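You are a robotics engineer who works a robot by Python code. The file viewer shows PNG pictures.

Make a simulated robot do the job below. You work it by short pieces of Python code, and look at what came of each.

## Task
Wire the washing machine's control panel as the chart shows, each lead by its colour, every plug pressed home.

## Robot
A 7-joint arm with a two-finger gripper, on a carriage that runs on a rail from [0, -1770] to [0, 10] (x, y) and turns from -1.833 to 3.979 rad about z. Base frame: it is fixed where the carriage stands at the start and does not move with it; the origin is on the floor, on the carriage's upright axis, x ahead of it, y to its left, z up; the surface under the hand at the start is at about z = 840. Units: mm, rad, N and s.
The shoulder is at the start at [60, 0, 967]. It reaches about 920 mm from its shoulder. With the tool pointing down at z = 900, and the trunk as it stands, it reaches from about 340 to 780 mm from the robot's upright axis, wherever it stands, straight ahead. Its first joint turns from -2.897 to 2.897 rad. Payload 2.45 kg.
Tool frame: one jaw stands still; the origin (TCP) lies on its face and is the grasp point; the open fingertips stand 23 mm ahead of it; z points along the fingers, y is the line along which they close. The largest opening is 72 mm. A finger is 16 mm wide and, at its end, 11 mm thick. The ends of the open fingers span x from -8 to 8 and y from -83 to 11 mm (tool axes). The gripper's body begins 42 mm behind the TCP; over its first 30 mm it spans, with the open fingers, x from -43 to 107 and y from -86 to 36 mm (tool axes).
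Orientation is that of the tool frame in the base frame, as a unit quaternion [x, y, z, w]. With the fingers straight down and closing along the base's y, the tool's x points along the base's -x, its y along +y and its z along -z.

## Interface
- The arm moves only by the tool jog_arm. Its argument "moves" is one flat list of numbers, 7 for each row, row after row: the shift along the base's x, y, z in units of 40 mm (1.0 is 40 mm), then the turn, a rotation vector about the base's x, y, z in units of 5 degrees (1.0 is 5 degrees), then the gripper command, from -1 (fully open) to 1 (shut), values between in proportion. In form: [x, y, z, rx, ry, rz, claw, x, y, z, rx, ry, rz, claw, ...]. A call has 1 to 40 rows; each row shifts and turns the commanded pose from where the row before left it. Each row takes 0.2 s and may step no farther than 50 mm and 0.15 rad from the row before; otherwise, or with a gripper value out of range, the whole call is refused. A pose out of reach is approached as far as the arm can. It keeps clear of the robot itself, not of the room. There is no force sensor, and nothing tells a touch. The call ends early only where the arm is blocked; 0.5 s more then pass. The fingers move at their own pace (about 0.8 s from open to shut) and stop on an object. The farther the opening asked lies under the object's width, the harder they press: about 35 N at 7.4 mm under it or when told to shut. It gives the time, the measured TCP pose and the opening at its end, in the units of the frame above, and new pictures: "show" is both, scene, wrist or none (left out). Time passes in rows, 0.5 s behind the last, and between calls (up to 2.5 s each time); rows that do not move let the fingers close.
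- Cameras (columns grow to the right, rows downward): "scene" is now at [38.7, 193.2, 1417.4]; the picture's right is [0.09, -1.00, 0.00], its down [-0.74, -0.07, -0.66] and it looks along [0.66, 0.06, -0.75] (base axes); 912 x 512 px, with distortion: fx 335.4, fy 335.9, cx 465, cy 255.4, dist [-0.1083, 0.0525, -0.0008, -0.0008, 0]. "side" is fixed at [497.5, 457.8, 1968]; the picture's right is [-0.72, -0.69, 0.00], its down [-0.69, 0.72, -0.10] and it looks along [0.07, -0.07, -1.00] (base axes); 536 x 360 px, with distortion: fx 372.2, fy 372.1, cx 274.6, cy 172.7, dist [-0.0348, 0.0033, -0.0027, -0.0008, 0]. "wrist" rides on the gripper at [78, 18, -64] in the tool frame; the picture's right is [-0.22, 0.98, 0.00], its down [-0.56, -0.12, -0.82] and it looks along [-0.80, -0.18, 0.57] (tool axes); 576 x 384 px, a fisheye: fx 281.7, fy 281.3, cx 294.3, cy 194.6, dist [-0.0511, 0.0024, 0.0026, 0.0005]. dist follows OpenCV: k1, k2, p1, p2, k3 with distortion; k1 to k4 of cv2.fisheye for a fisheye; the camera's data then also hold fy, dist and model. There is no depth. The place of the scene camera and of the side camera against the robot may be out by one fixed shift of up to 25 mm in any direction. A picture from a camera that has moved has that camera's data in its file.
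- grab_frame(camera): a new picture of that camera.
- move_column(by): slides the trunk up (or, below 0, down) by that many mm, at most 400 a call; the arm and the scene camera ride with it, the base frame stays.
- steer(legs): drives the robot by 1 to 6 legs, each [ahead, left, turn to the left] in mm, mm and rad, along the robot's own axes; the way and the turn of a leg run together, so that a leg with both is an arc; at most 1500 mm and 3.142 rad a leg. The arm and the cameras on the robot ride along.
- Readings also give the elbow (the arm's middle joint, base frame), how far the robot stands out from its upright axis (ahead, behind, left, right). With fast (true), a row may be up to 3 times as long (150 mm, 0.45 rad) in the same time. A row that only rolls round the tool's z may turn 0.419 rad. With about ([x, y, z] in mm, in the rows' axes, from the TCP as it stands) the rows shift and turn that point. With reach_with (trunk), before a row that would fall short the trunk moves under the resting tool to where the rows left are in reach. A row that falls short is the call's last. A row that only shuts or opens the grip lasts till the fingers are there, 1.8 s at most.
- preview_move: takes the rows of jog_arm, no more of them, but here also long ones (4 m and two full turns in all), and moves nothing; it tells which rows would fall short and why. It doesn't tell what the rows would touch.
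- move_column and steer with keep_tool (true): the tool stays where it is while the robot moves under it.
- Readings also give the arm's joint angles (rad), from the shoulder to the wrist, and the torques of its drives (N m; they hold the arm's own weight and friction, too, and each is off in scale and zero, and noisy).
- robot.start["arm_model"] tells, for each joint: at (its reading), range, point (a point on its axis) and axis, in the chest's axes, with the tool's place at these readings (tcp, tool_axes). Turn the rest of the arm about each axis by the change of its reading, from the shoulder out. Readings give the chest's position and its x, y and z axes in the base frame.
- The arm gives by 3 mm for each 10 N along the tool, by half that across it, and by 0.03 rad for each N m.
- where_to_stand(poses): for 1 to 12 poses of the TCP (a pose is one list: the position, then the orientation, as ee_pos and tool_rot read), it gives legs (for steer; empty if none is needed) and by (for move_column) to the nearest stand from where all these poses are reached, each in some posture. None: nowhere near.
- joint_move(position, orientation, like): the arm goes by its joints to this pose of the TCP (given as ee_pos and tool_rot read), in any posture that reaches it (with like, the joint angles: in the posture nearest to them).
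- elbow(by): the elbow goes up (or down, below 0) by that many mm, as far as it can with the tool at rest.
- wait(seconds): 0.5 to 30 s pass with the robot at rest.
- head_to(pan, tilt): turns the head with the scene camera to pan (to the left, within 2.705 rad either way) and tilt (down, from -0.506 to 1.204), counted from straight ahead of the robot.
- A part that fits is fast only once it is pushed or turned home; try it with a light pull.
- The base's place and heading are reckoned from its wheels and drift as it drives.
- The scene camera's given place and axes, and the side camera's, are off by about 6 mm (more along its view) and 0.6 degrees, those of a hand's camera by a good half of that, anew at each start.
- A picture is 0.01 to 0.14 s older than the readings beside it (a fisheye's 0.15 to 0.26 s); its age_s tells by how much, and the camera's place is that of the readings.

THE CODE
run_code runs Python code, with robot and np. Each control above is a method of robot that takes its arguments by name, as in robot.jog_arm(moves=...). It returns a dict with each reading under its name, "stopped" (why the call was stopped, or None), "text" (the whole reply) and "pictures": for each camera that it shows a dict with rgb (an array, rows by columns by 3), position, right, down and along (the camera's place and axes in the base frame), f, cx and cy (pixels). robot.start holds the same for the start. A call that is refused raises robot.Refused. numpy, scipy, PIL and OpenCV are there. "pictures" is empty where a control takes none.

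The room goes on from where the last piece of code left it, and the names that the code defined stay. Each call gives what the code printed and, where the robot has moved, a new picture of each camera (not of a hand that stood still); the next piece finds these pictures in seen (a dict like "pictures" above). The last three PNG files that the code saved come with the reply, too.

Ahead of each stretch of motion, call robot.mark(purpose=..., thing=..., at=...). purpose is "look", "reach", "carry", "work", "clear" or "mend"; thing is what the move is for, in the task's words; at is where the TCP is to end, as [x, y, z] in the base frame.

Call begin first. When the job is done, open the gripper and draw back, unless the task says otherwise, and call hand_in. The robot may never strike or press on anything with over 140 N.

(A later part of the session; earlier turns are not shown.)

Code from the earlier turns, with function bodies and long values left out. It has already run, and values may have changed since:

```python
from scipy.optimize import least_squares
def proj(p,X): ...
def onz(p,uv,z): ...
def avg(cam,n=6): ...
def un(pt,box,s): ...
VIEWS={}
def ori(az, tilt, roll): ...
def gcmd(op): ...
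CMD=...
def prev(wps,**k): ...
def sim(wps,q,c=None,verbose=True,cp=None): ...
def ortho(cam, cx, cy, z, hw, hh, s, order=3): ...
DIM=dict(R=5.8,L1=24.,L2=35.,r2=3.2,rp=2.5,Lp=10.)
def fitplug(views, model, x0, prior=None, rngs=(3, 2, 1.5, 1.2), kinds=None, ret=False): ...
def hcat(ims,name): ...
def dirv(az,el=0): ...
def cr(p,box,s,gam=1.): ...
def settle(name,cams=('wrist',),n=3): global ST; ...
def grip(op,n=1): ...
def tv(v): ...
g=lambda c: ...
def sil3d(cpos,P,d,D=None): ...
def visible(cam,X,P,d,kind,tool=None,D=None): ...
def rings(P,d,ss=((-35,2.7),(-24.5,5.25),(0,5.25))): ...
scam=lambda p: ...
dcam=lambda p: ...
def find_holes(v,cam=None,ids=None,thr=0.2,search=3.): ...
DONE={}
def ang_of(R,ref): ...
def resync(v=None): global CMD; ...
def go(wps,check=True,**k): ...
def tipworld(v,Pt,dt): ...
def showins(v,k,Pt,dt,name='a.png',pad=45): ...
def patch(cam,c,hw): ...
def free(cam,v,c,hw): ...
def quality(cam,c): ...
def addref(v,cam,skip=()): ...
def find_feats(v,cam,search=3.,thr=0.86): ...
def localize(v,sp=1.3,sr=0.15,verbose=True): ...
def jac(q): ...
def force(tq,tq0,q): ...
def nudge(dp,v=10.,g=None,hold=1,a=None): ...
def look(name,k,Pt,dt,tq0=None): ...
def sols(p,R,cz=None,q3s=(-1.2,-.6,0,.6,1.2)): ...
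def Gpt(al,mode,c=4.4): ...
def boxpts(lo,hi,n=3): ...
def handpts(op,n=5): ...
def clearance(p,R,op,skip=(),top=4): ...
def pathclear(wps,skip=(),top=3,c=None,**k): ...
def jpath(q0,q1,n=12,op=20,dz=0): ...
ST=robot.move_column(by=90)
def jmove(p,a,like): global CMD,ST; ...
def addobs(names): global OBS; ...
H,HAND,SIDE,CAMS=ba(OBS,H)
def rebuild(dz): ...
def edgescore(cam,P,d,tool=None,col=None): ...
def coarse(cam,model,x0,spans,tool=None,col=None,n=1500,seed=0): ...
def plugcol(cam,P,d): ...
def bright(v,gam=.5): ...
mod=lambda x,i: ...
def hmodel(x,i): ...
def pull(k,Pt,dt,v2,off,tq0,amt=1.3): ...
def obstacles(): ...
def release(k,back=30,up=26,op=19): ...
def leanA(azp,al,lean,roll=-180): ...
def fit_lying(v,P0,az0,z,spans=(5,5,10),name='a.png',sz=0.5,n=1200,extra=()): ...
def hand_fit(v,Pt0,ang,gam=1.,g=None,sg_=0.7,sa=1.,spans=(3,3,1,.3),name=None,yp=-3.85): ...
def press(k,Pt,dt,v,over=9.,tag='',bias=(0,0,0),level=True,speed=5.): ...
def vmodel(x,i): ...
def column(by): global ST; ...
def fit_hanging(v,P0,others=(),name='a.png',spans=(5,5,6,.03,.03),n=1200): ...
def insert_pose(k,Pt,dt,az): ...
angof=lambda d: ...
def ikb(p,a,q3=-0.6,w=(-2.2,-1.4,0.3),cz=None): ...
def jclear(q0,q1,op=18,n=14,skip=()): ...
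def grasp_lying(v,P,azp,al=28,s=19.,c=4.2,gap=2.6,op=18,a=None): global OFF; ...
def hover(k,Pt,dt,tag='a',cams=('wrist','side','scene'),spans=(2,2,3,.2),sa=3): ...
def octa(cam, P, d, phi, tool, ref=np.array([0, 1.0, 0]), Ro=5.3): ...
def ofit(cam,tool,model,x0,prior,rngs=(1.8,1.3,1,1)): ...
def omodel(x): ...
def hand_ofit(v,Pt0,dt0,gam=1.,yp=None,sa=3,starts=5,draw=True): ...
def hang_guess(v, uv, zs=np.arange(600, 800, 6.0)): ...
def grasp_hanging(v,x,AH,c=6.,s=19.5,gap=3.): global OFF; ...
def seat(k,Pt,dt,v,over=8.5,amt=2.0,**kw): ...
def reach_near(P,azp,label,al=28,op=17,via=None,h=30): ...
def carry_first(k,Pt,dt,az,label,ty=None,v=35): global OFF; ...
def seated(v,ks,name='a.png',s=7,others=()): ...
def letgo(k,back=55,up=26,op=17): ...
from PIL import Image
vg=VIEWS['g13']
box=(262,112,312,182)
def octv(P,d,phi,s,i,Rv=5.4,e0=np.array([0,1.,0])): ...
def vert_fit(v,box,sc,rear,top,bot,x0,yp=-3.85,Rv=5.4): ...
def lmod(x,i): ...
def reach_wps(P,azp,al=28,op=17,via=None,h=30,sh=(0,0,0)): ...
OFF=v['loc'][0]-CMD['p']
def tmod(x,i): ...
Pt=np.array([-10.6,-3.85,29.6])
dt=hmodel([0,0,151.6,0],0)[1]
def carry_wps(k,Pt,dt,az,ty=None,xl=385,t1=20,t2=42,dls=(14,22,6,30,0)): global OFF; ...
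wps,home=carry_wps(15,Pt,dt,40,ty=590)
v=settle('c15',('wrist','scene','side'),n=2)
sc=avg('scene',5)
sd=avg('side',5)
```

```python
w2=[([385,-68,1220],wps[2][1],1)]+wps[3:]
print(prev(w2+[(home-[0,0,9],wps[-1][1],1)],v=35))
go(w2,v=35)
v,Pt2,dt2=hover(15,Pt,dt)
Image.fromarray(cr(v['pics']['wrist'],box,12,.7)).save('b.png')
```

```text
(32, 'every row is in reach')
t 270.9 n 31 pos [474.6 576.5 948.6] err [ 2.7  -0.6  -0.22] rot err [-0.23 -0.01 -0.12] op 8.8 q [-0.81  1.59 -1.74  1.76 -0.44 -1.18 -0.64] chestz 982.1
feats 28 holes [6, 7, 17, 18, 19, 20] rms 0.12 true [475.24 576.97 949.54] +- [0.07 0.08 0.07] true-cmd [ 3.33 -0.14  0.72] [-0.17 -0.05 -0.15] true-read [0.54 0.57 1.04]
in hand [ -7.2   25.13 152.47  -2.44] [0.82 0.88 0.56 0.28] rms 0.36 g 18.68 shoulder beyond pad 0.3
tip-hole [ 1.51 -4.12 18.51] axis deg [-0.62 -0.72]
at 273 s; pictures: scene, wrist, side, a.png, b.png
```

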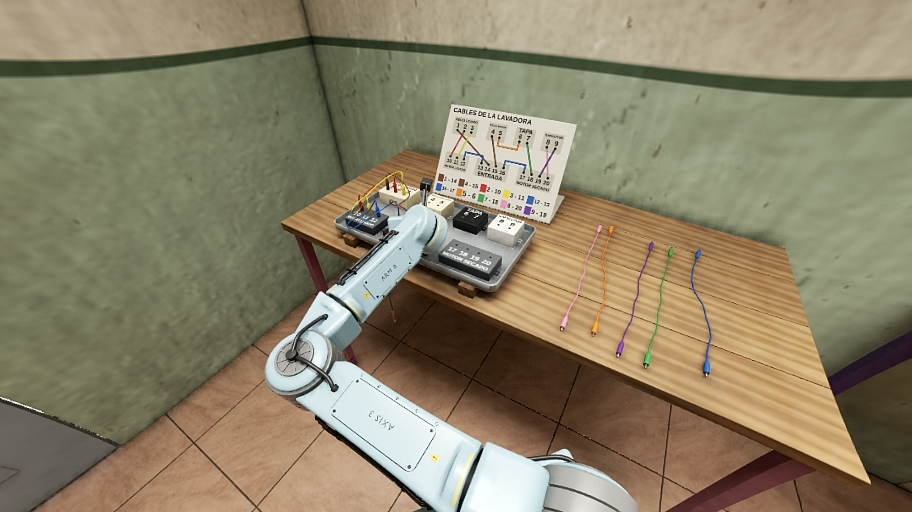

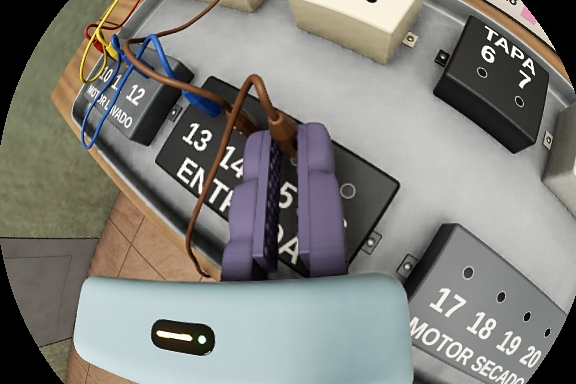

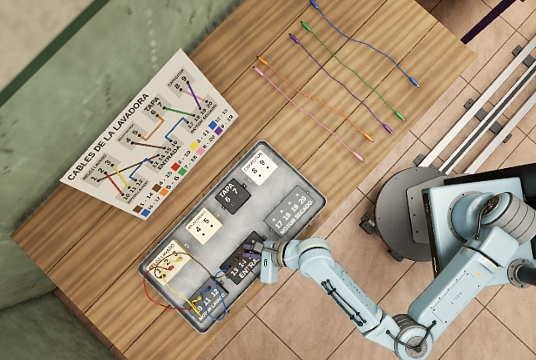

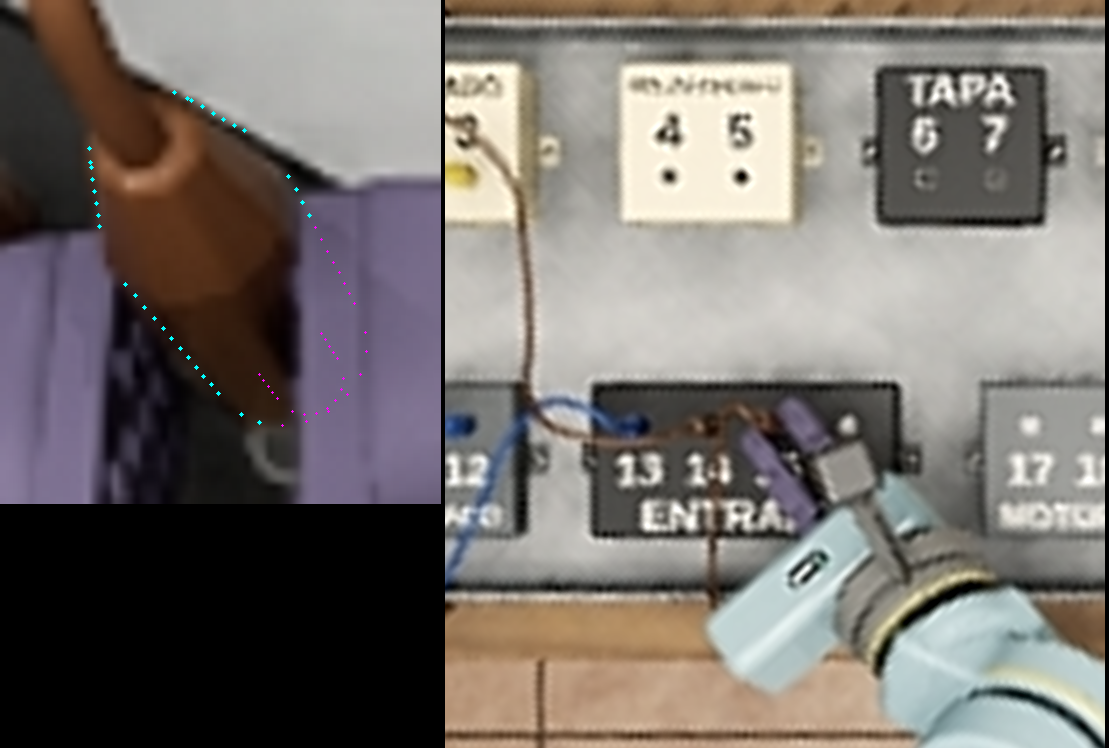

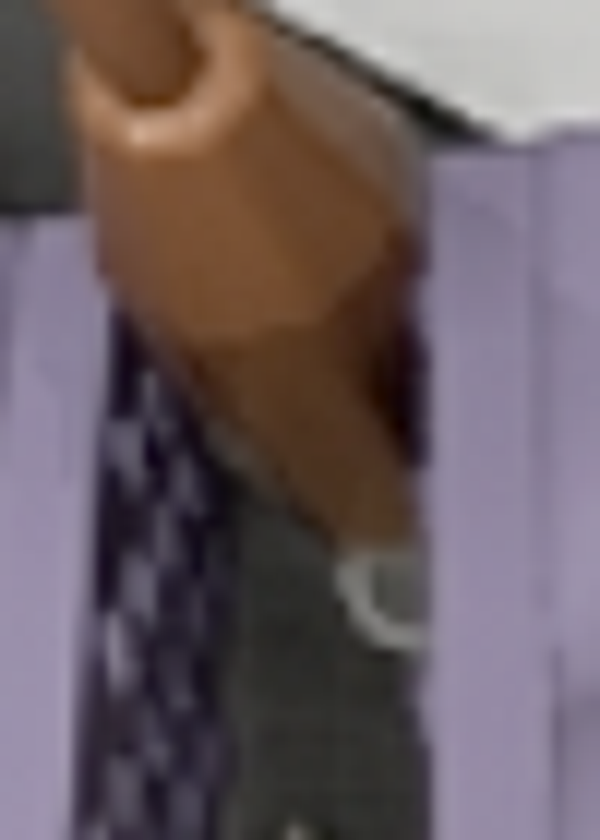

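```python
def vert_fit(v,box,sc,rear,top,bot,x0,yp=-3.85,Rv=5.2):
    c=tv(v)[0]; pts=[rear]+[p for i,p in top]+[p for i,p in bot]; U=np.array([un(p,box,sc) for p in pts]).reshape(-1,2); best=None
    for sgn in(1,-1):
      for ph in np.arange(0,6.28,.8):
        def f(z):
            P,d,_=hmodel(z[:4],0); X=[P-DIM['L2']*d]+[octv(P,d,z[4],-24.5,sgn*i,Rv) for i,p in top]+[octv(P,d,z[4],0,sgn*i,Rv) for i,p in bot]
            return np.r_[(proj(c,np.array(X))-U).ravel()/.4,(z[3]-yp)/.25,(z[0]-x0[0])/2,(z[1]-x0[1])/2]
        s=least_squares(f,[*x0,yp,ph])
        if best is None or s.cost<best[0]: best=(s.cost,sgn,s.x,np.sqrt(np.diag(np.linalg.inv(s.jac.T@s.jac))),s.fun)
    z=best[2]; P,d,_=hmodel(z,0); print('vert',z,best[3],'cost %.1f'%best[0],'g %.2f'%(z[0]*np.sin(np.radians(z[2]))-z[1]*np.cos(np.radians(z[2]))),'tip',P+9.9*d); return P,d
print('check on 14 (true shoulder known from full depth):')
P14,d14=vert_fit(VIEWS['i14a'],box,12,(175,112),[(0,(198,375)),(1,(330,362)),(2,(415,258))],[(0,(335,550))],[-10.5,28.15,152])
print(tipworld(VIEWS['i14_q'],P14,d14)[0]-H[14])
P13,d13=vert_fit(vg,box,12,(195,165),[(0,(225,428)),(1,(348,402))],[(0,(365,603))],[-13.3,28.5,152])
print(tipworld(VIEWS['i13_q'],P13,d13)[0]-H[13])
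Pv,dv=vert_fit(v,box,12,(160,68),[(0,(187,340)),(1,(322,320)),(2,(405,228))],[(0,(342,548))],[-10.8,29.2,153])
for P_,d_ in((Pt,dt),(Pv,dv)): print(tipworld(v,P_,d_)[0]-H[15])
```

```text
check on 14 (true shoulder known from full depth):
vert [-11.03  28.55 151.52  -3.55   2.01] [0.75 0.69 0.49 0.19 0.02] cost 14.4 g 19.83 tip [-19.73  -3.55  33.27]
[  0.35  -0.27 -10.29]
vert [-14.22  28.66 152.89  -3.77   1.95] [0.8  0.7  0.5  0.2  0.03] cost 3.3 g 19.03 tip [-23.03  -3.77  33.17]
[  0.27   0.01 -10.59]
vert [-10.7   28.35 153.85  -3.67   1.99] [0.74 0.68 0.51 0.19 0.02] cost 5.8 g 20.73 tip [-19.59  -3.67  32.71]
[ 2.5  -1.47 13.39]
[ 1.44 -2.59 13.9 ]
at 273 s; pictures: none, as the robot has not moved
```

```python
Pt=Pv.copy(); Pt[1]=-3.75; dt=dv
ok=seat(15,Pt,dt,v); print(ok)
Image.fromarray(cr(VIEWS['i15_p']['pics']['wrist'],box,12,.7)).save('b.png')
```

```text
i15_p nf 23 tip-hole [ -0.29   0.02 -10.07] axis [0.67 0.9 ] true-cmd [ 2.65 -0.59  8.74] F [ 6.37  1.48 13.9 ] [ -1.51 -18.04  -3.83  -1.07] op 8.8
   lag [-0.69 -0.45  8.01]
in hand [ -9.92  30.4  149.9   -3.84] [0.76 0.85 0.69 0.26] rms 0.23 g 22.91 shoulder beyond pad 5.4
i15_q nf 23 tip-hole [ -0.38  -0.09 -10.06] axis [ 0.13 -0.12] true-cmd [ 3.52  0.33 -0.85] F [ 7.54  0.76 -2.61] [ -2.45 -25.85 -11.91  -0.64] op 8.8
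   lag [ 0.19  0.46 -1.57]
True
at 277 s; pictures: scene, wrist, side, a.png, b.png
```

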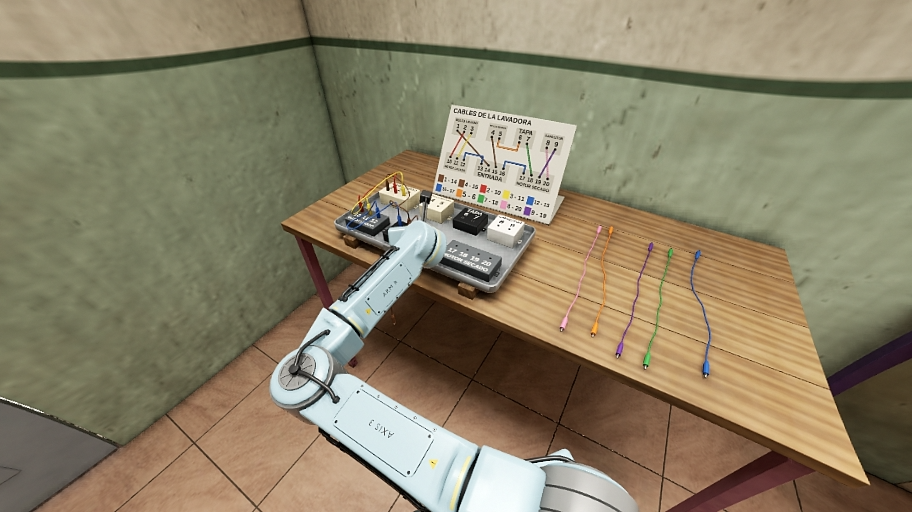

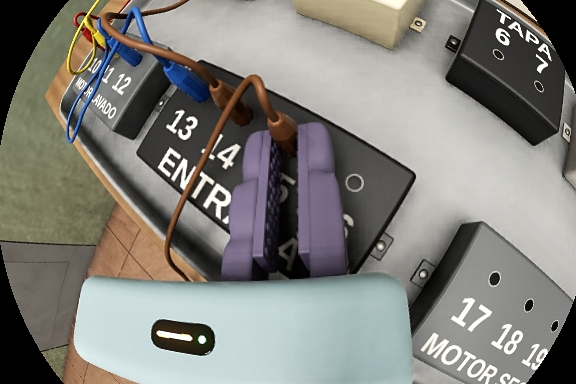

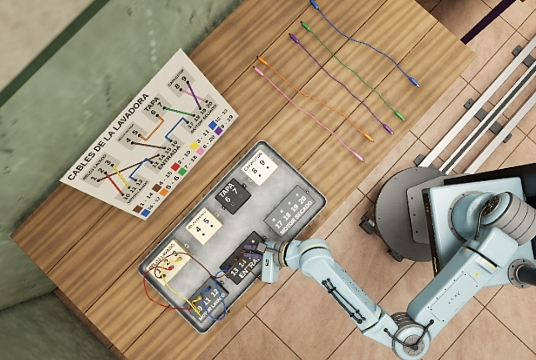

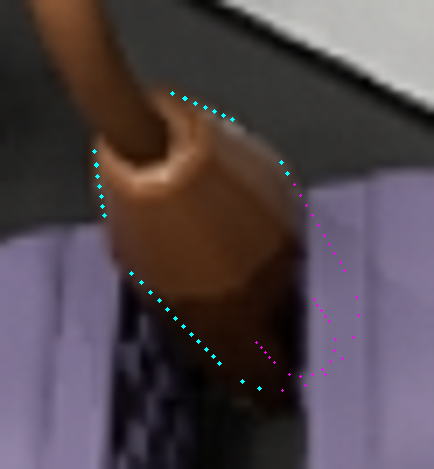

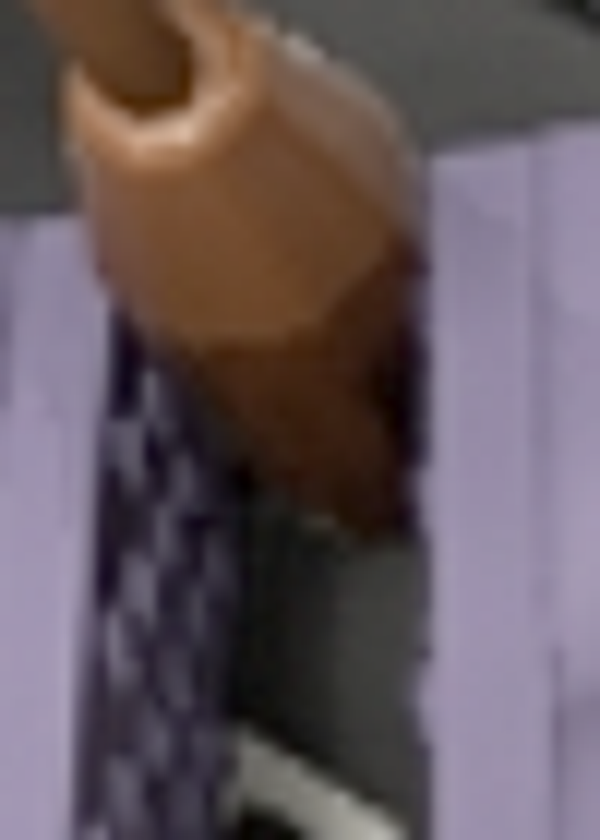

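```python
DONE[15]='brown'; v=letgo(15,op=16); seated(v,[15,14])
sc=avg('scene',4)
hcat([cr(sc,(350,270,440,350),8),ortho(dcam(v['pics']['side']),450,600,880,130,130,2.6)],'c.png')
```

```text
opening 16.0 None
t 279.3 n 4 pos [427.3 541.9 951.1] err [-1.1   0.95  0.8 ] rot err [ 0.06 -0.01  0.12] op 16.0 q [-0.93  1.62 -1.74  1.99 -0.32 -1.26 -0.7 ] chestz 987.6
feats 30 holes [6, 7, 16, 17, 18, 19, 20] rms 0.13 true [428.2  542.58 951.48] +- [0.06 0.09 0.09] true-cmd [-0.19  1.63  1.18] [ 0.22 -0.04  0.17] true-read [-0.2   0.88 -0.32]
15 brown shoulder above block 0.29 +- 0.45 tilt [ 4.8 -0.3] rms 0.32
14 brown shoulder above block -0.45 +- 0.52 tilt [-0.2  0.2] rms 0.34
at 280 s; pictures: scene, wrist, side, a.png, c.png
```

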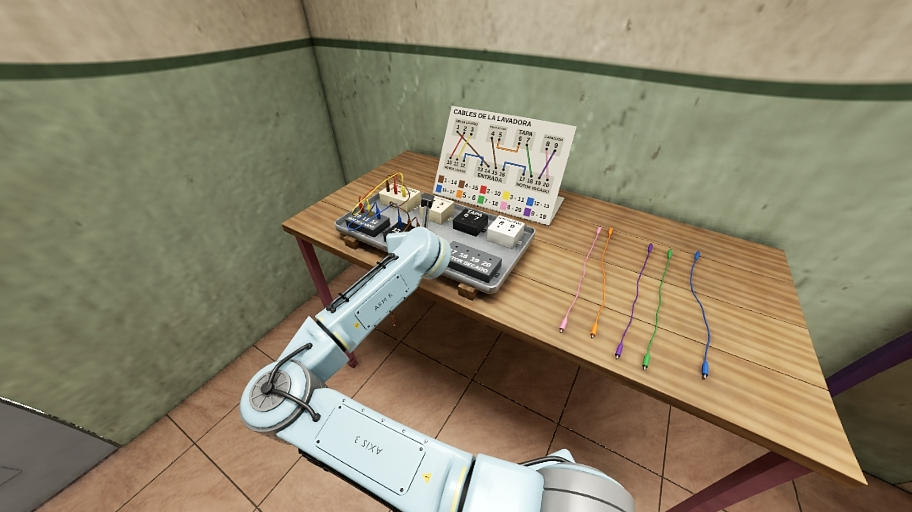

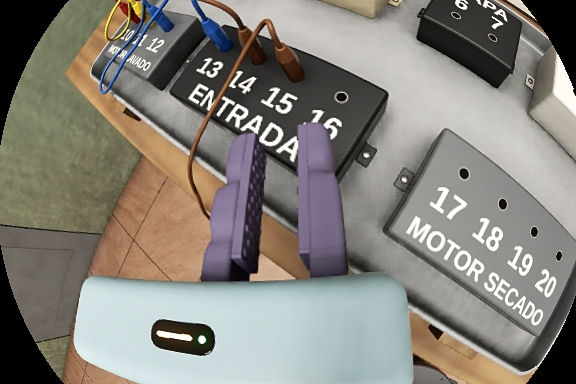

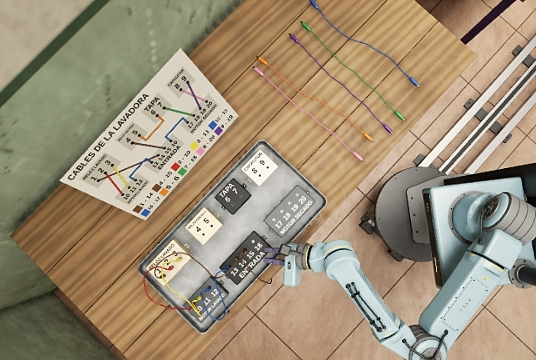

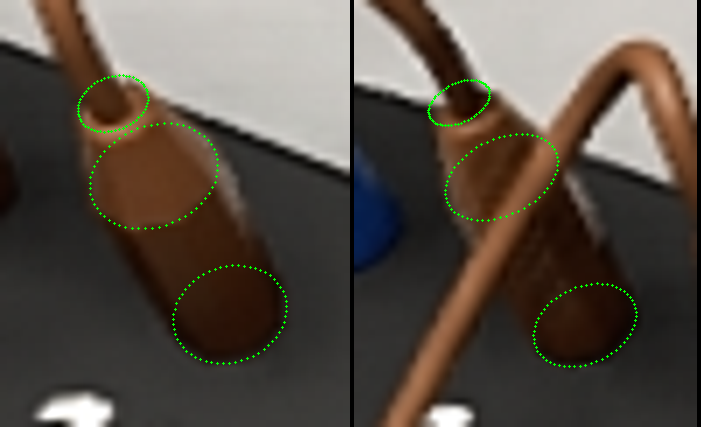

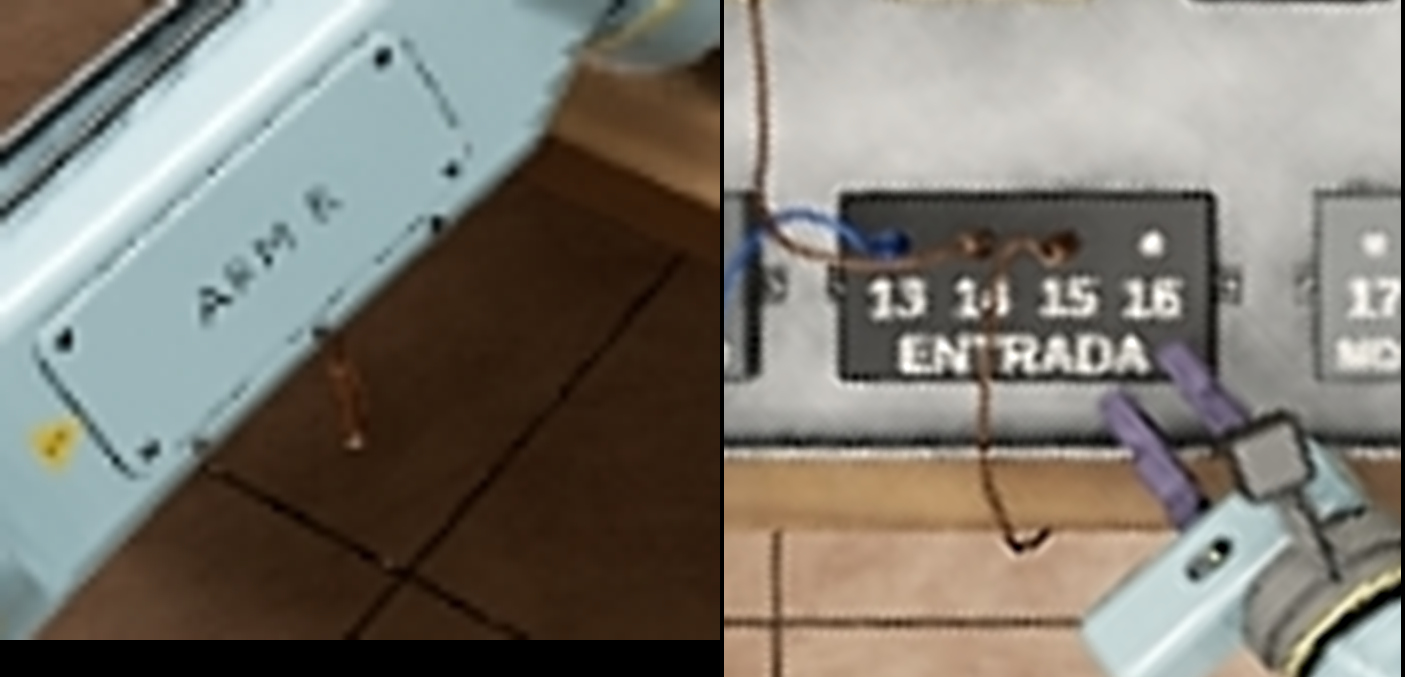

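```python
c=scam(sc)
for z in (640,660,680): print(z,onz(c,np.array([393.3,319.4]),z))
y=610; g28=gcmd(26)
wps=[([350,y-95,955],(42,60,-180),g28),([280,y-85,870],(42,57,-180),g28),([296,y-58,735],(38,55,-180),g28)]
print(prev(wps+[([350,y-15,672],(38,55,-180),g28)]), pathclear(wps+[([350,y-15,672],(38,55,-180),g28)]))
q=sim(wps+[([350,y-15,672],(38,55,-180),g28)],ST['joint angles'])
```

```text
640 [[367.88 633.69 640.  ]]
660 [[356.51 620.93 660.  ]]
680 [[345.14 608.18 680.  ]]
(11, 'every row is in reach') [(6.7, 'cam', 'table'), (25.0, 'arm', 'table'), (29.3, 'cam', 'frame')]
[350, 515, 955] (42, 60, -180) [-1.11  1.56 -1.74  2.19 -0.41 -1.32 -0.74] err 0.0 step 0.10
[280, 525, 870] (42, 57, -180) [-1.3   1.66 -1.58  2.25 -0.38 -1.17 -0.71] err 0.0 step 0.06
[296, 552, 735] (38, 55, -180) [-1.27  1.84 -1.36  2.03 -0.29 -0.91 -0.68] err 0.0 step 0.07
[350, 595, 672] (38, 55, -180) [-1.08  1.86 -1.28  1.74 -0.25 -0.71 -0.84] err 0.0 step 0.10
at 280 s; pictures: scene, wrist, side
```

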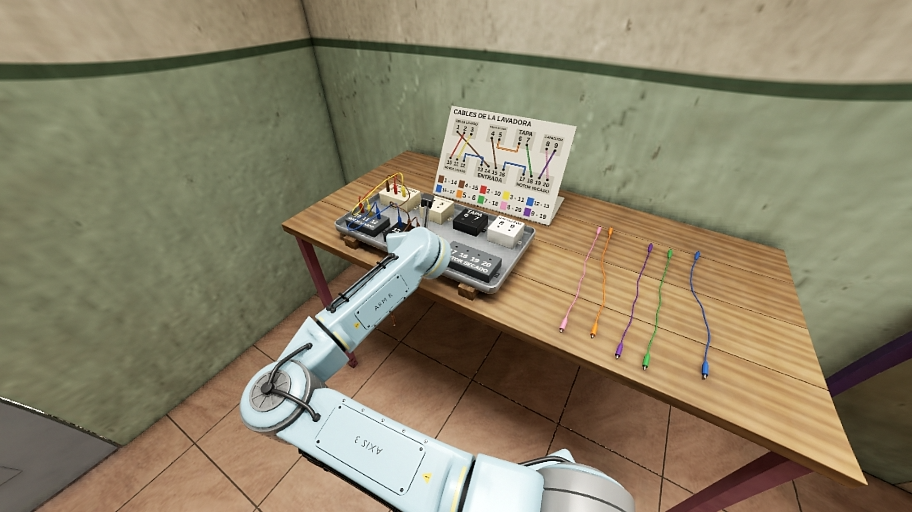

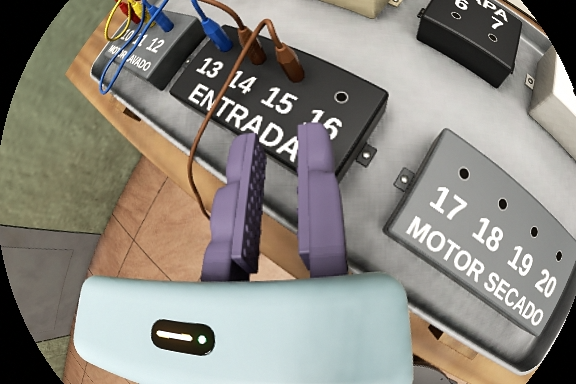

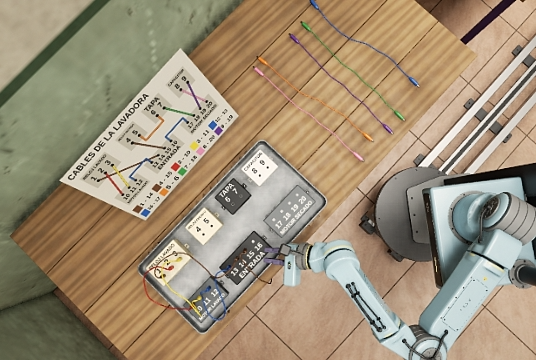

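```python
y=620
wps=[([350,y-100,955],(42,60,-180),g28),([280,y-90,870],(42,57,-180),g28),([296,y-60,712],(38,55,-180),g28)]
print(pathclear(wps))
robot.mark(purpose="reach",thing="free plug of the brown lead 4-15",at=[346.,606.,671.])
go(wps,v=45)
v=settle('h4a',('wrist',)); localize(v)
print(proj(v['cam'],np.array([[357,621,660.]])))
Image.fromarray(cr(v['pics']['wrist'],(200,0,380,180),5,.7)).save('a.png')
```

```text
[(32.8, 'fix', 'blk13'), (38.2, 'mov', 'rimF'), (38.6, 'mov', 'blk13')]
t 282.1 n 10 pos [297.8 559.9 712.8] err [ 1.8 -0.1  0.8] rot err [ 0.05 -0.12 -0.13] op 26.0 q [-1.25  1.84 -1.31  1.98 -0.26 -0.84 -0.74] chestz 983.8
feats 0 holes [] rms 0.00 true [297.9  560.49 713.41] +- [1.3 1.3 1.3] true-cmd [1.9  0.49 1.41] [ 0.03  0.1  -0.03] true-read [0.4  0.79 0.41]
[[277.51  54.01]]
at 283 s; pictures: scene, wrist, side, a.png
```

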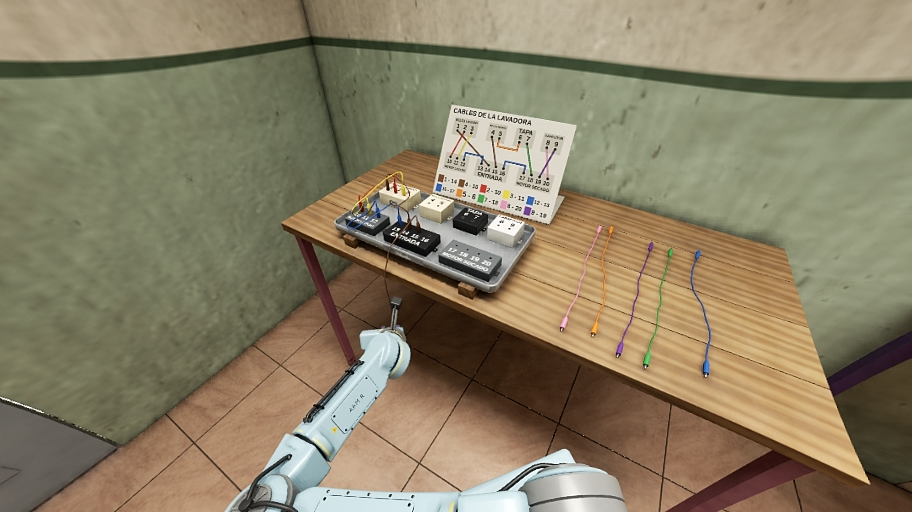

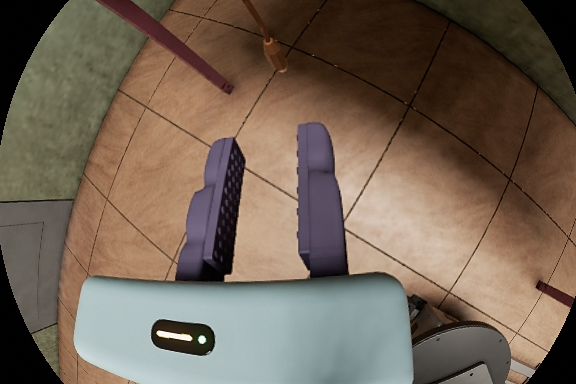

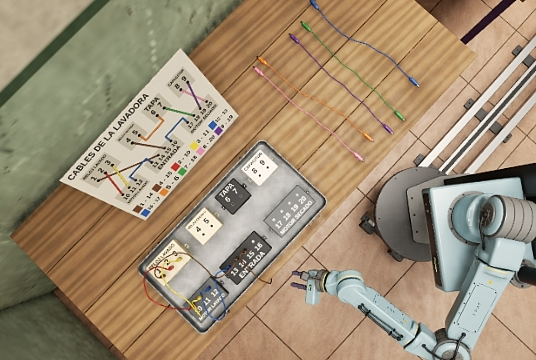

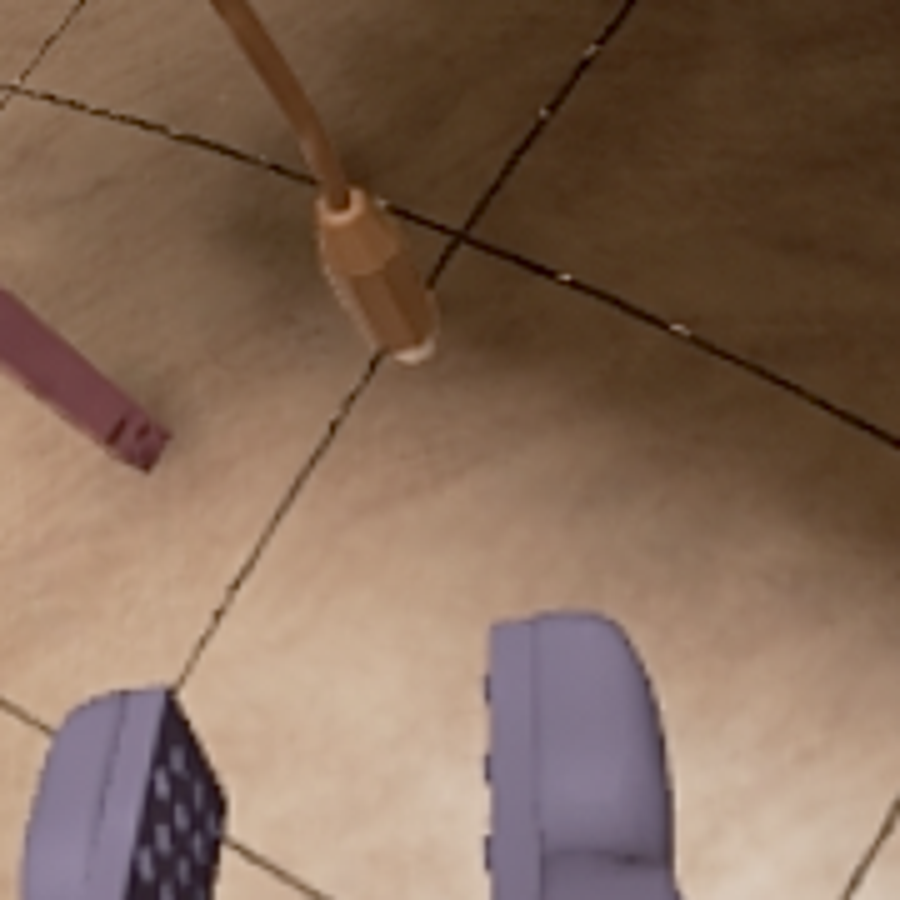

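```python
va=v; x=hang_guess(v,np.array([275.5,55.]),zs=np.arange(640,654,3.))
AH=(38,55,-180); R=ori(*AH); G,dG=Gpt(35,'A',6.5)
x0=np.r_[onz(v['cam'],np.array([275.5,55.]),661)[0]-[0,0,15],0,0]; print(x0)
pk=x0[:3]+[0,0,19.5]-R@(G+[0,-4,0]); OFF=np.array([1.2,.5,1.4])
wps=[(pk-32*dirv(38)-OFF,AH,gcmd(22))]
print(pk,prev(wps+[(pk,AH,gcmd(22))]),pathclear(wps),clearance(pk,R,20))
go(wps,v=30)
v=settle('h4b',('wrist',)); localize(v); vb=v
x,im=fit_hanging(v,x0,spans=(4,4,6,.03,.03),name=None)
hcat([im,cr(v['pics']['wrist'],(240,30,310,110),10,.7)],'a.png')
```

```text
guess [360.47 628.39 634.26   0.01   0.01] [0.94 1.35 2.85 0.01 0.01] rms 0.27
[355.49 621.29 646.     0.     0.  ]
[347.02 604.64 672.14] (4, 'every row is in reach') [(27.3, 'cam', 'table'), (48.1, 'arm', 'table'), (58.4, 'cam', 'frame')] [(11.5, 'cam', 'table'), (28.3, 'arm', 'table'), (33.2, 'cam', 'frame'), (51.4, 'arm', 'frame')]
t 283.6 n 3 pos [322.  583.2 672.3] err [ 1.4  -1.24  1.56] rot err [-0.02  0.08 -0.09] op 21.7 q [-1.16  1.85 -1.25  1.81 -0.23 -0.71 -0.84] chestz 985.2
feats 0 holes [] rms 0.00 true [321.26 584.48 673.31] +- [1.3 1.3 1.3] true-cmd [0.66 0.04 2.57] [0.02 0.09 0.02] true-read [-0.34  1.18  0.51]
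hanging [357.74 623.9  642.18   0.01   0.03] [0.46 0.79 2.11 0.01 0.02] rms 0.21 score 10.3
at 284 s; pictures: scene, wrist, side, a.png
```

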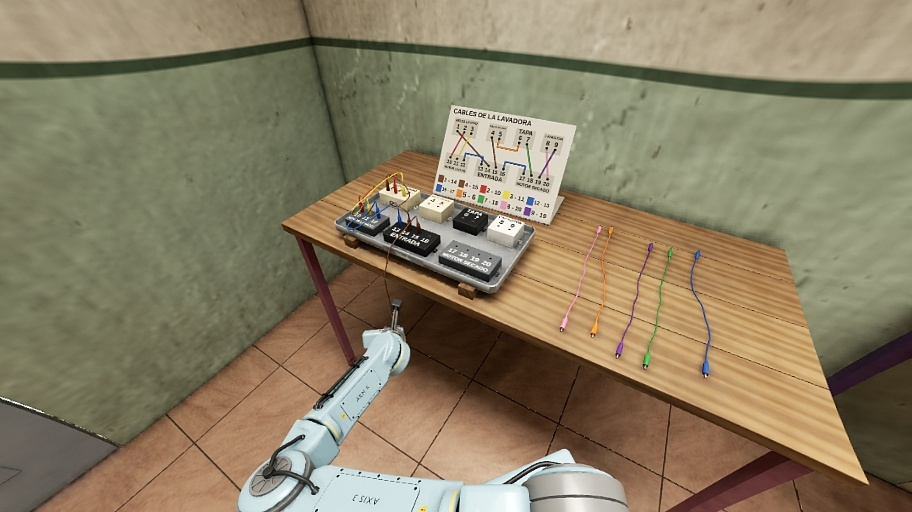

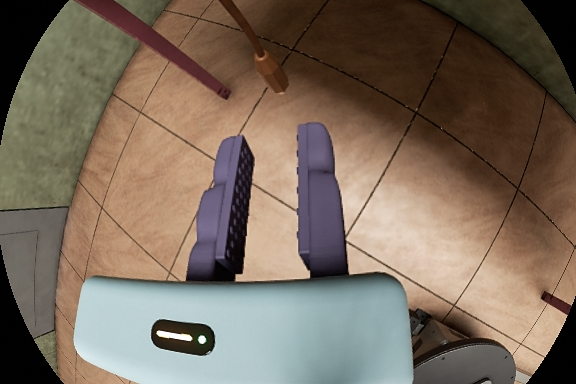

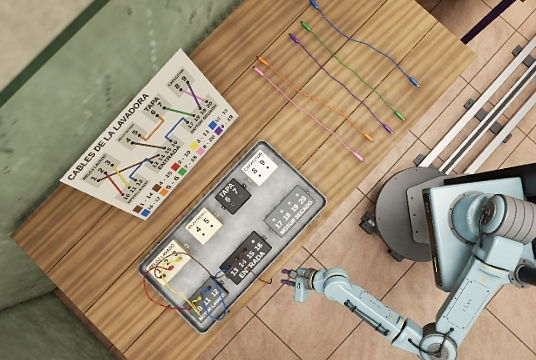

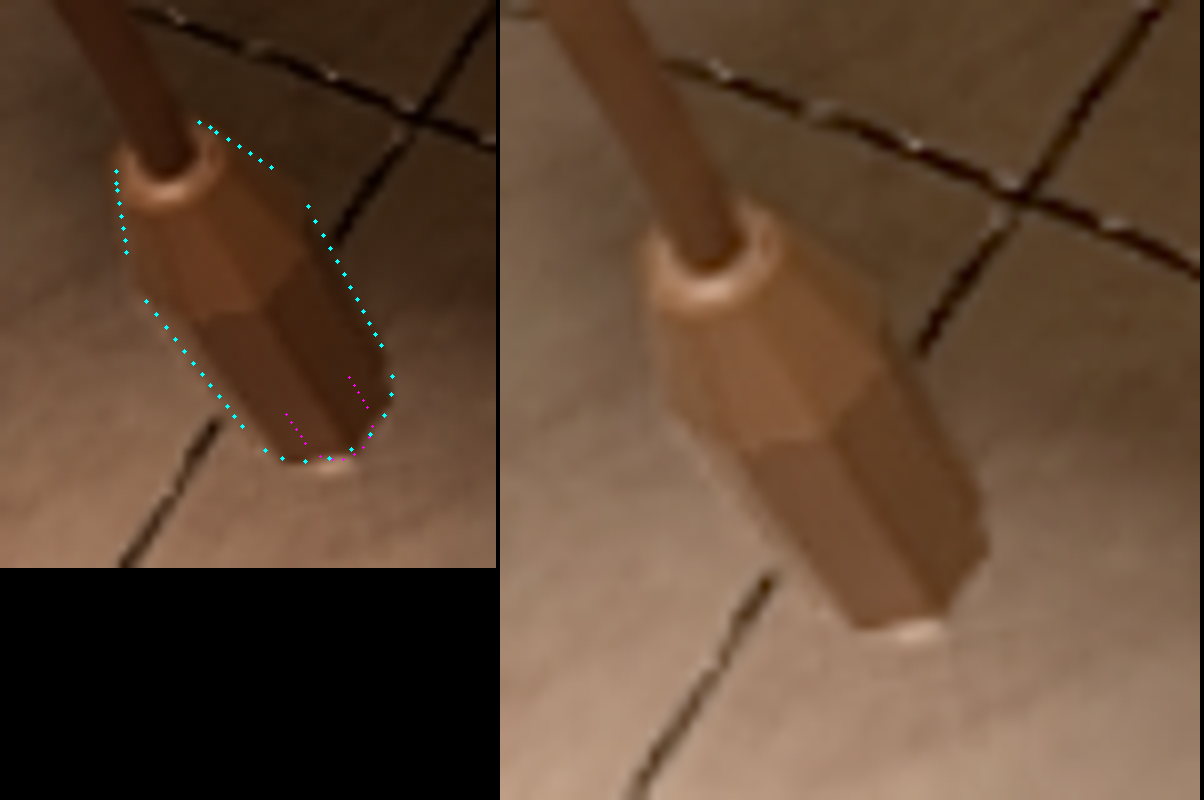

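```python
def hang_vert(v,bx,sc,rear,top,bot,x0,sz=4.,Rv=5.15,extra=()):
    U=np.array([un(p,bx,sc) for p in [rear]+[p for i,p in top]+[p for i,p in bot]]).reshape(-1,2); best=None
    for sgn in(1,-1):
      for ph in np.arange(0,6.28,.8):
        def f(z):
            P,d,_=vmodel(z[:5],0); X=[P-DIM['L2']*d]+[octv(P,d,z[5],-24.5,sgn*i,Rv) for i,p in top]+[octv(P,d,z[5],0,sgn*i,Rv) for i,p in bot]
            r=[(proj(v['cam'],np.array(X))-U).ravel()/.4,[(z[2]-x0[2])/sz],z[3:5]/.04]
            for c,u in extra: r.append((proj(c,X[0][None])[0]-u)/2.)
            return np.concatenate(r)
        s=least_squares(f,[*x0[:5],ph])
        if best is None or s.cost<best[0]: best=(s.cost,s.x,np.sqrt(np.diag(np.linalg.inv(s.jac.T@s.jac))))
    print('hang vert',best[1],best[2],'cost %.1f'%best[0]); return best[1][:5]
xv=hang_vert(vb,(240,30,310,110),10,(208,248),[(0,(245,452)),(1,(330,440)),(2,(385,360))],[(0,(355,628)),(1,(440,618)),(2,(490,548))],x,extra=[(va['cam'],np.ravel(un((342,207),(200,0,380,180),5)))])
V=[(w['cam'],(*w['loc'],w['op'])) for w in(va,vb)]
xj,sg,e=fitplug(V,vmodel,x,prior=lambda x:np.r_[x[3:]/.05],rngs=(1.5,1,1)); print(xj,sg,e)
```

```text
hang vert [356.64 622.33 646.25   0.01   0.04   4.41] [0.43 0.73 1.86 0.01 0.01 0.02] cost 8.3
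[359.09 626.3  636.11  -0.01  -0.02] [0.31 0.46 1.07 0.01 0.01] 0.25225318086803183
at 284 s; pictures: none, as the robot has not moved
```

```python
x=np.array([357.2,623.1,644.3,0.01,0.025])
Pt0,dG=grasp_hanging(vb,x,AH=AH,c=7.)
v=settle('g4',('wrist',)); print(Pt0,angof(dG))
Pt,dt,im=hand_fit(v,Pt0,angof(dG),sa=3,gam=.7,name=None)
hcat([im,cr(v['pics']['wrist'],box,12,.7)],'a.png')
```

```text
grasp [348.31 607.06 670.59] [(12.4, 'cam', 'table'), (28.8, 'arm', 'table')]
t 285.3 n 5 pos [349.9 606.6 669.3] err [ 2.25 -0.42  1.27] rot err [-0.05  0.17  0.17] op 17.6 q [-1.07  1.84 -1.27  1.7  -0.28 -0.67 -0.85] chestz 985.1
opening 9.0 None
[-11.86  -3.9   28.91] 143.66687361787098
in hand [-14.13  32.65 144.95  -4.13] [1.53 1.57 0.5  0.53] rms 0.31 g 17.93 shoulder beyond pad 10.6
at 287 s; pictures: scene, wrist, side, a.png
```

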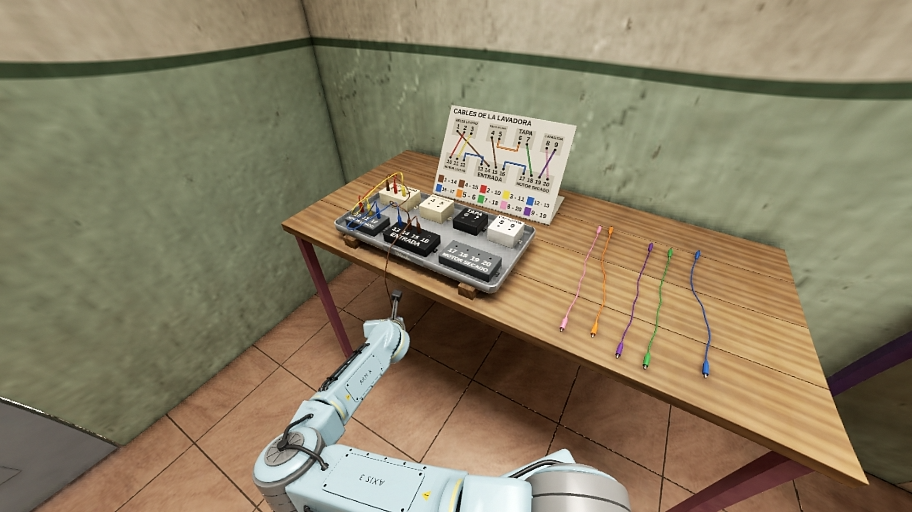

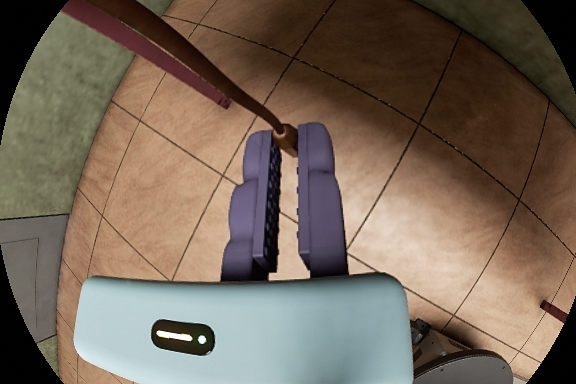

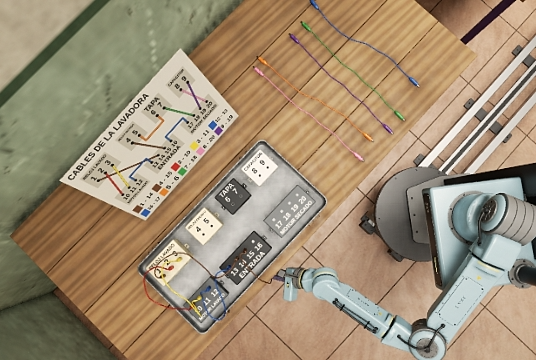

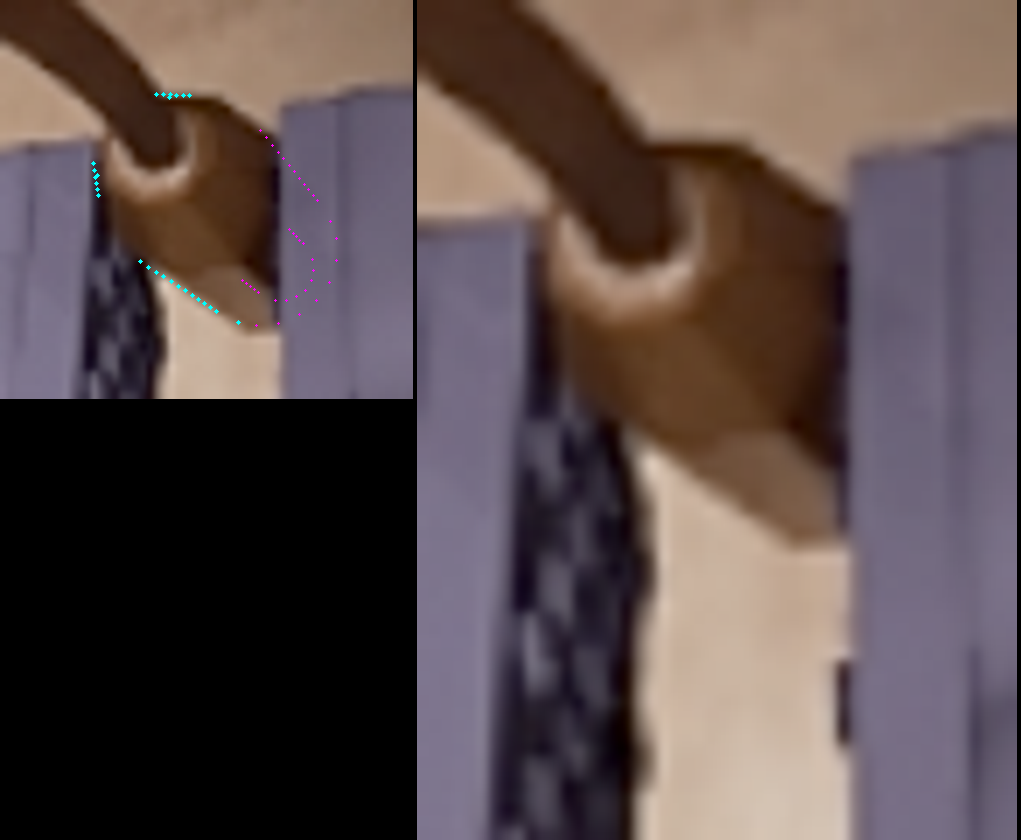

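```python
Pv,dv=vert_fit(v,box,12,(211,228),[(0,(252,448)),(1,(360,432))],[(0,(380,548))],[-13.5,31,144.5])
Pt,dt=Pv,dv
OFF=np.array([1.2,0.8,1.0]); home,AI=insert_pose(4,Pt,dt,45); print(home,AI,clearance(home,ori(*AI),9,top=5))
w1=[([305,572,715],(38,55,-180),1),([272,560,865],(44,55,-180),1),([320,580,1060],(50,54,-180),1),([440,620,1170],(52,54,-180),1),([560,668,1125],(50,54,-180),1)]
w2=[(home+[0,32,95],(47,54,-180),1),(home+[0,0,24]-OFF,AI,1)]
print(prev(w1+w2+[(home-[0,0,9],AI,1)],v=40),pathclear(w1+w2))
q=sim(w1+w2,ST['joint angles'])
for w_ in w1+w2:
    rr=np.array(w_[0])+ori(*w_[1])@(Pt-35*dt); print(np.linalg.norm(rr-H[15]-[0,0,35]))
```

```text
vert [-14.38  31.85 145.94  -3.75   1.93] [0.82 0.74 0.46 0.2  0.03] cost 2.7 g 18.33 tip [-22.58  -3.75  37.4 ]
[588.94 626.25 948.79] (45, np.float64(55.94259766786948), -180) [(10.2, 'fix', 'blk4'), (10.2, 'mov', 'blk4'), (19.4, 'body', 'plug13'), (27.2, 'body', 'plug14'), (31.4, 'box', 'plug15')]
(25, 'every row is in reach') [(10.3, 'cam', 'table'), (30.3, 'arm', 'table'), (34.2, 'fix', 'blk4')]
[305, 572, 715] (38, 55, -180) [-1.2   1.75 -1.26  1.93 -0.25 -0.76 -0.88] err 0.0 step 0.12
[272, 560, 865] (44, 55, -180) [-1.28  1.43 -1.41  2.14 -0.46 -0.91 -0.98] err 0.0 step 0.08
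[320, 580, 1060] (50, 54, -180) [-1.17  1.03 -1.6   1.91 -1.03 -0.94 -0.85] err 0.0 step 0.12
[440, 620, 1170] (52, 54, -180) [-0.77  0.92 -1.49  1.35 -1.31 -1.06 -0.52] err 0.0 step 0.16
[560, 668, 1125] (50, 54, -180) [-0.35  1.1  -1.31  0.79 -1.37 -1.03 -0.27] err 0.0 step 0.17
[ 588.94  658.25 1043.79] (47, 54, -180) [-0.35  1.18 -1.24  0.9  -1.33 -0.88 -0.43] err 0.0 step 0.08
[587.74 625.45 971.79] (45, np.float64(55.94259766786948), -180) [-0.42  1.19 -1.17  1.19 -1.07 -0.74 -0.85] err 0.0 step 0.20
275.99027207580747
215.63594415648
202.12707141500573
243.50550033654517
227.34048928134752
176.6394018651506
127.07439318992023
at 287 s; pictures: scene, wrist, side
```

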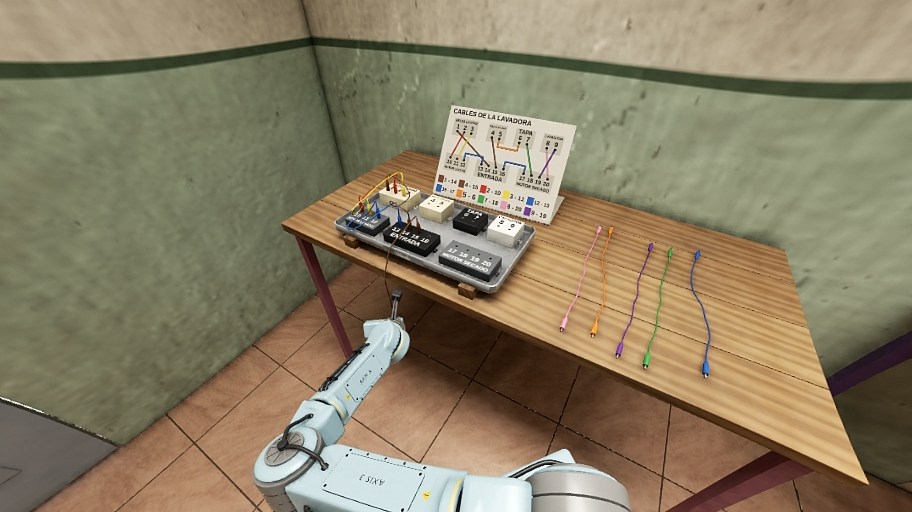

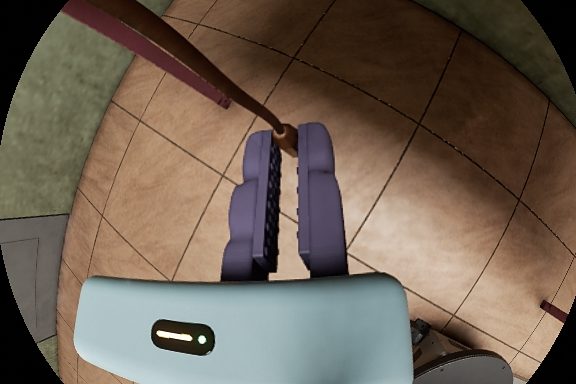

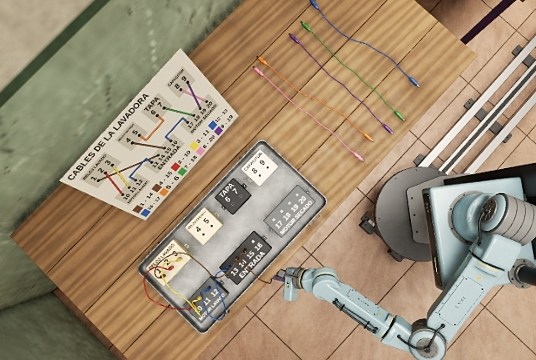

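```python
for az in (70,80,88):
    home,AI=insert_pose(4,Pt,dt,az); print(az,home,clearance(home,ori(*AI),9,top=5))
    w1=[([305,572,715],(38,55,-180),1),([272,560,865],(44,55,-180),1),([320,580,1060],(52,54,-180),1),([445,615,1170],(62,54,-180),1),([575,655,1125],(az-5,54,-180),1)]
    w2=[(home+[0,28,95],(az,55,-180),1),(home+[0,0,24]-OFF,AI,1)]
    print(prev(w1+w2+[(home-[0,0,9],AI,1),(home+[0,-20,5],AI,1),(home+[0,-30,90],AI,1)],v=40),pathclear(w1+w2))
    q=sim(w1+w2,ST['joint angles'],verbose=False); print(q)
```

```text
70 [596.51 623.36 948.79] [(10.2, 'fix', 'blk4'), (10.2, 'mov', 'blk4'), (23.7, 'body', 'plug15'), (23.9, 'body', 'plug14'), (34.6, 'box', 'blk6')]
(28, 'every row is in reach') [(10.3, 'cam', 'table'), (30.3, 'arm', 'table'), (34.2, 'fix', 'blk4')]
[-0.22  1.15 -0.98  1.07 -0.93 -1.1  -1.15]
80 [599.76 623.16 948.79] [(10.2, 'fix', 'blk4'), (10.2, 'mov', 'blk4'), (24.8, 'body', 'plug15'), (34.6, 'box', 'blk6'), (37.6, 'body', 'plug14')]
(28, 'every row is in reach') [(10.3, 'cam', 'table'), (30.3, 'arm', 'table'), (34.2, 'fix', 'blk4')]
[-0.12  1.17 -0.91  0.94 -0.94 -1.26 -1.17]
88 [602.36 623.41 948.79] [(10.2, 'fix', 'blk4'), (10.2, 'mov', 'blk4'), (31.5, 'body', 'plug15'), (34.7, 'box', 'blk6'), (39.4, 'body', 'blk4')]
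(28, 'would fall short: row 20 (row 20: the arm is stretched; short by 8.0 mm and 0.017 rad; another posture of the arm reaches the last pose; with reach_with the robot looks for a place from which the rows are in reach)') [(10.3, 'cam', 'table'), (30.3, 'arm', 'table'), (34.2, 'fix', 'blk4')]
[-0.04  1.2  -0.85  0.8  -0.96 -1.38 -1.14]
at 287 s; pictures: scene, wrist, side
```

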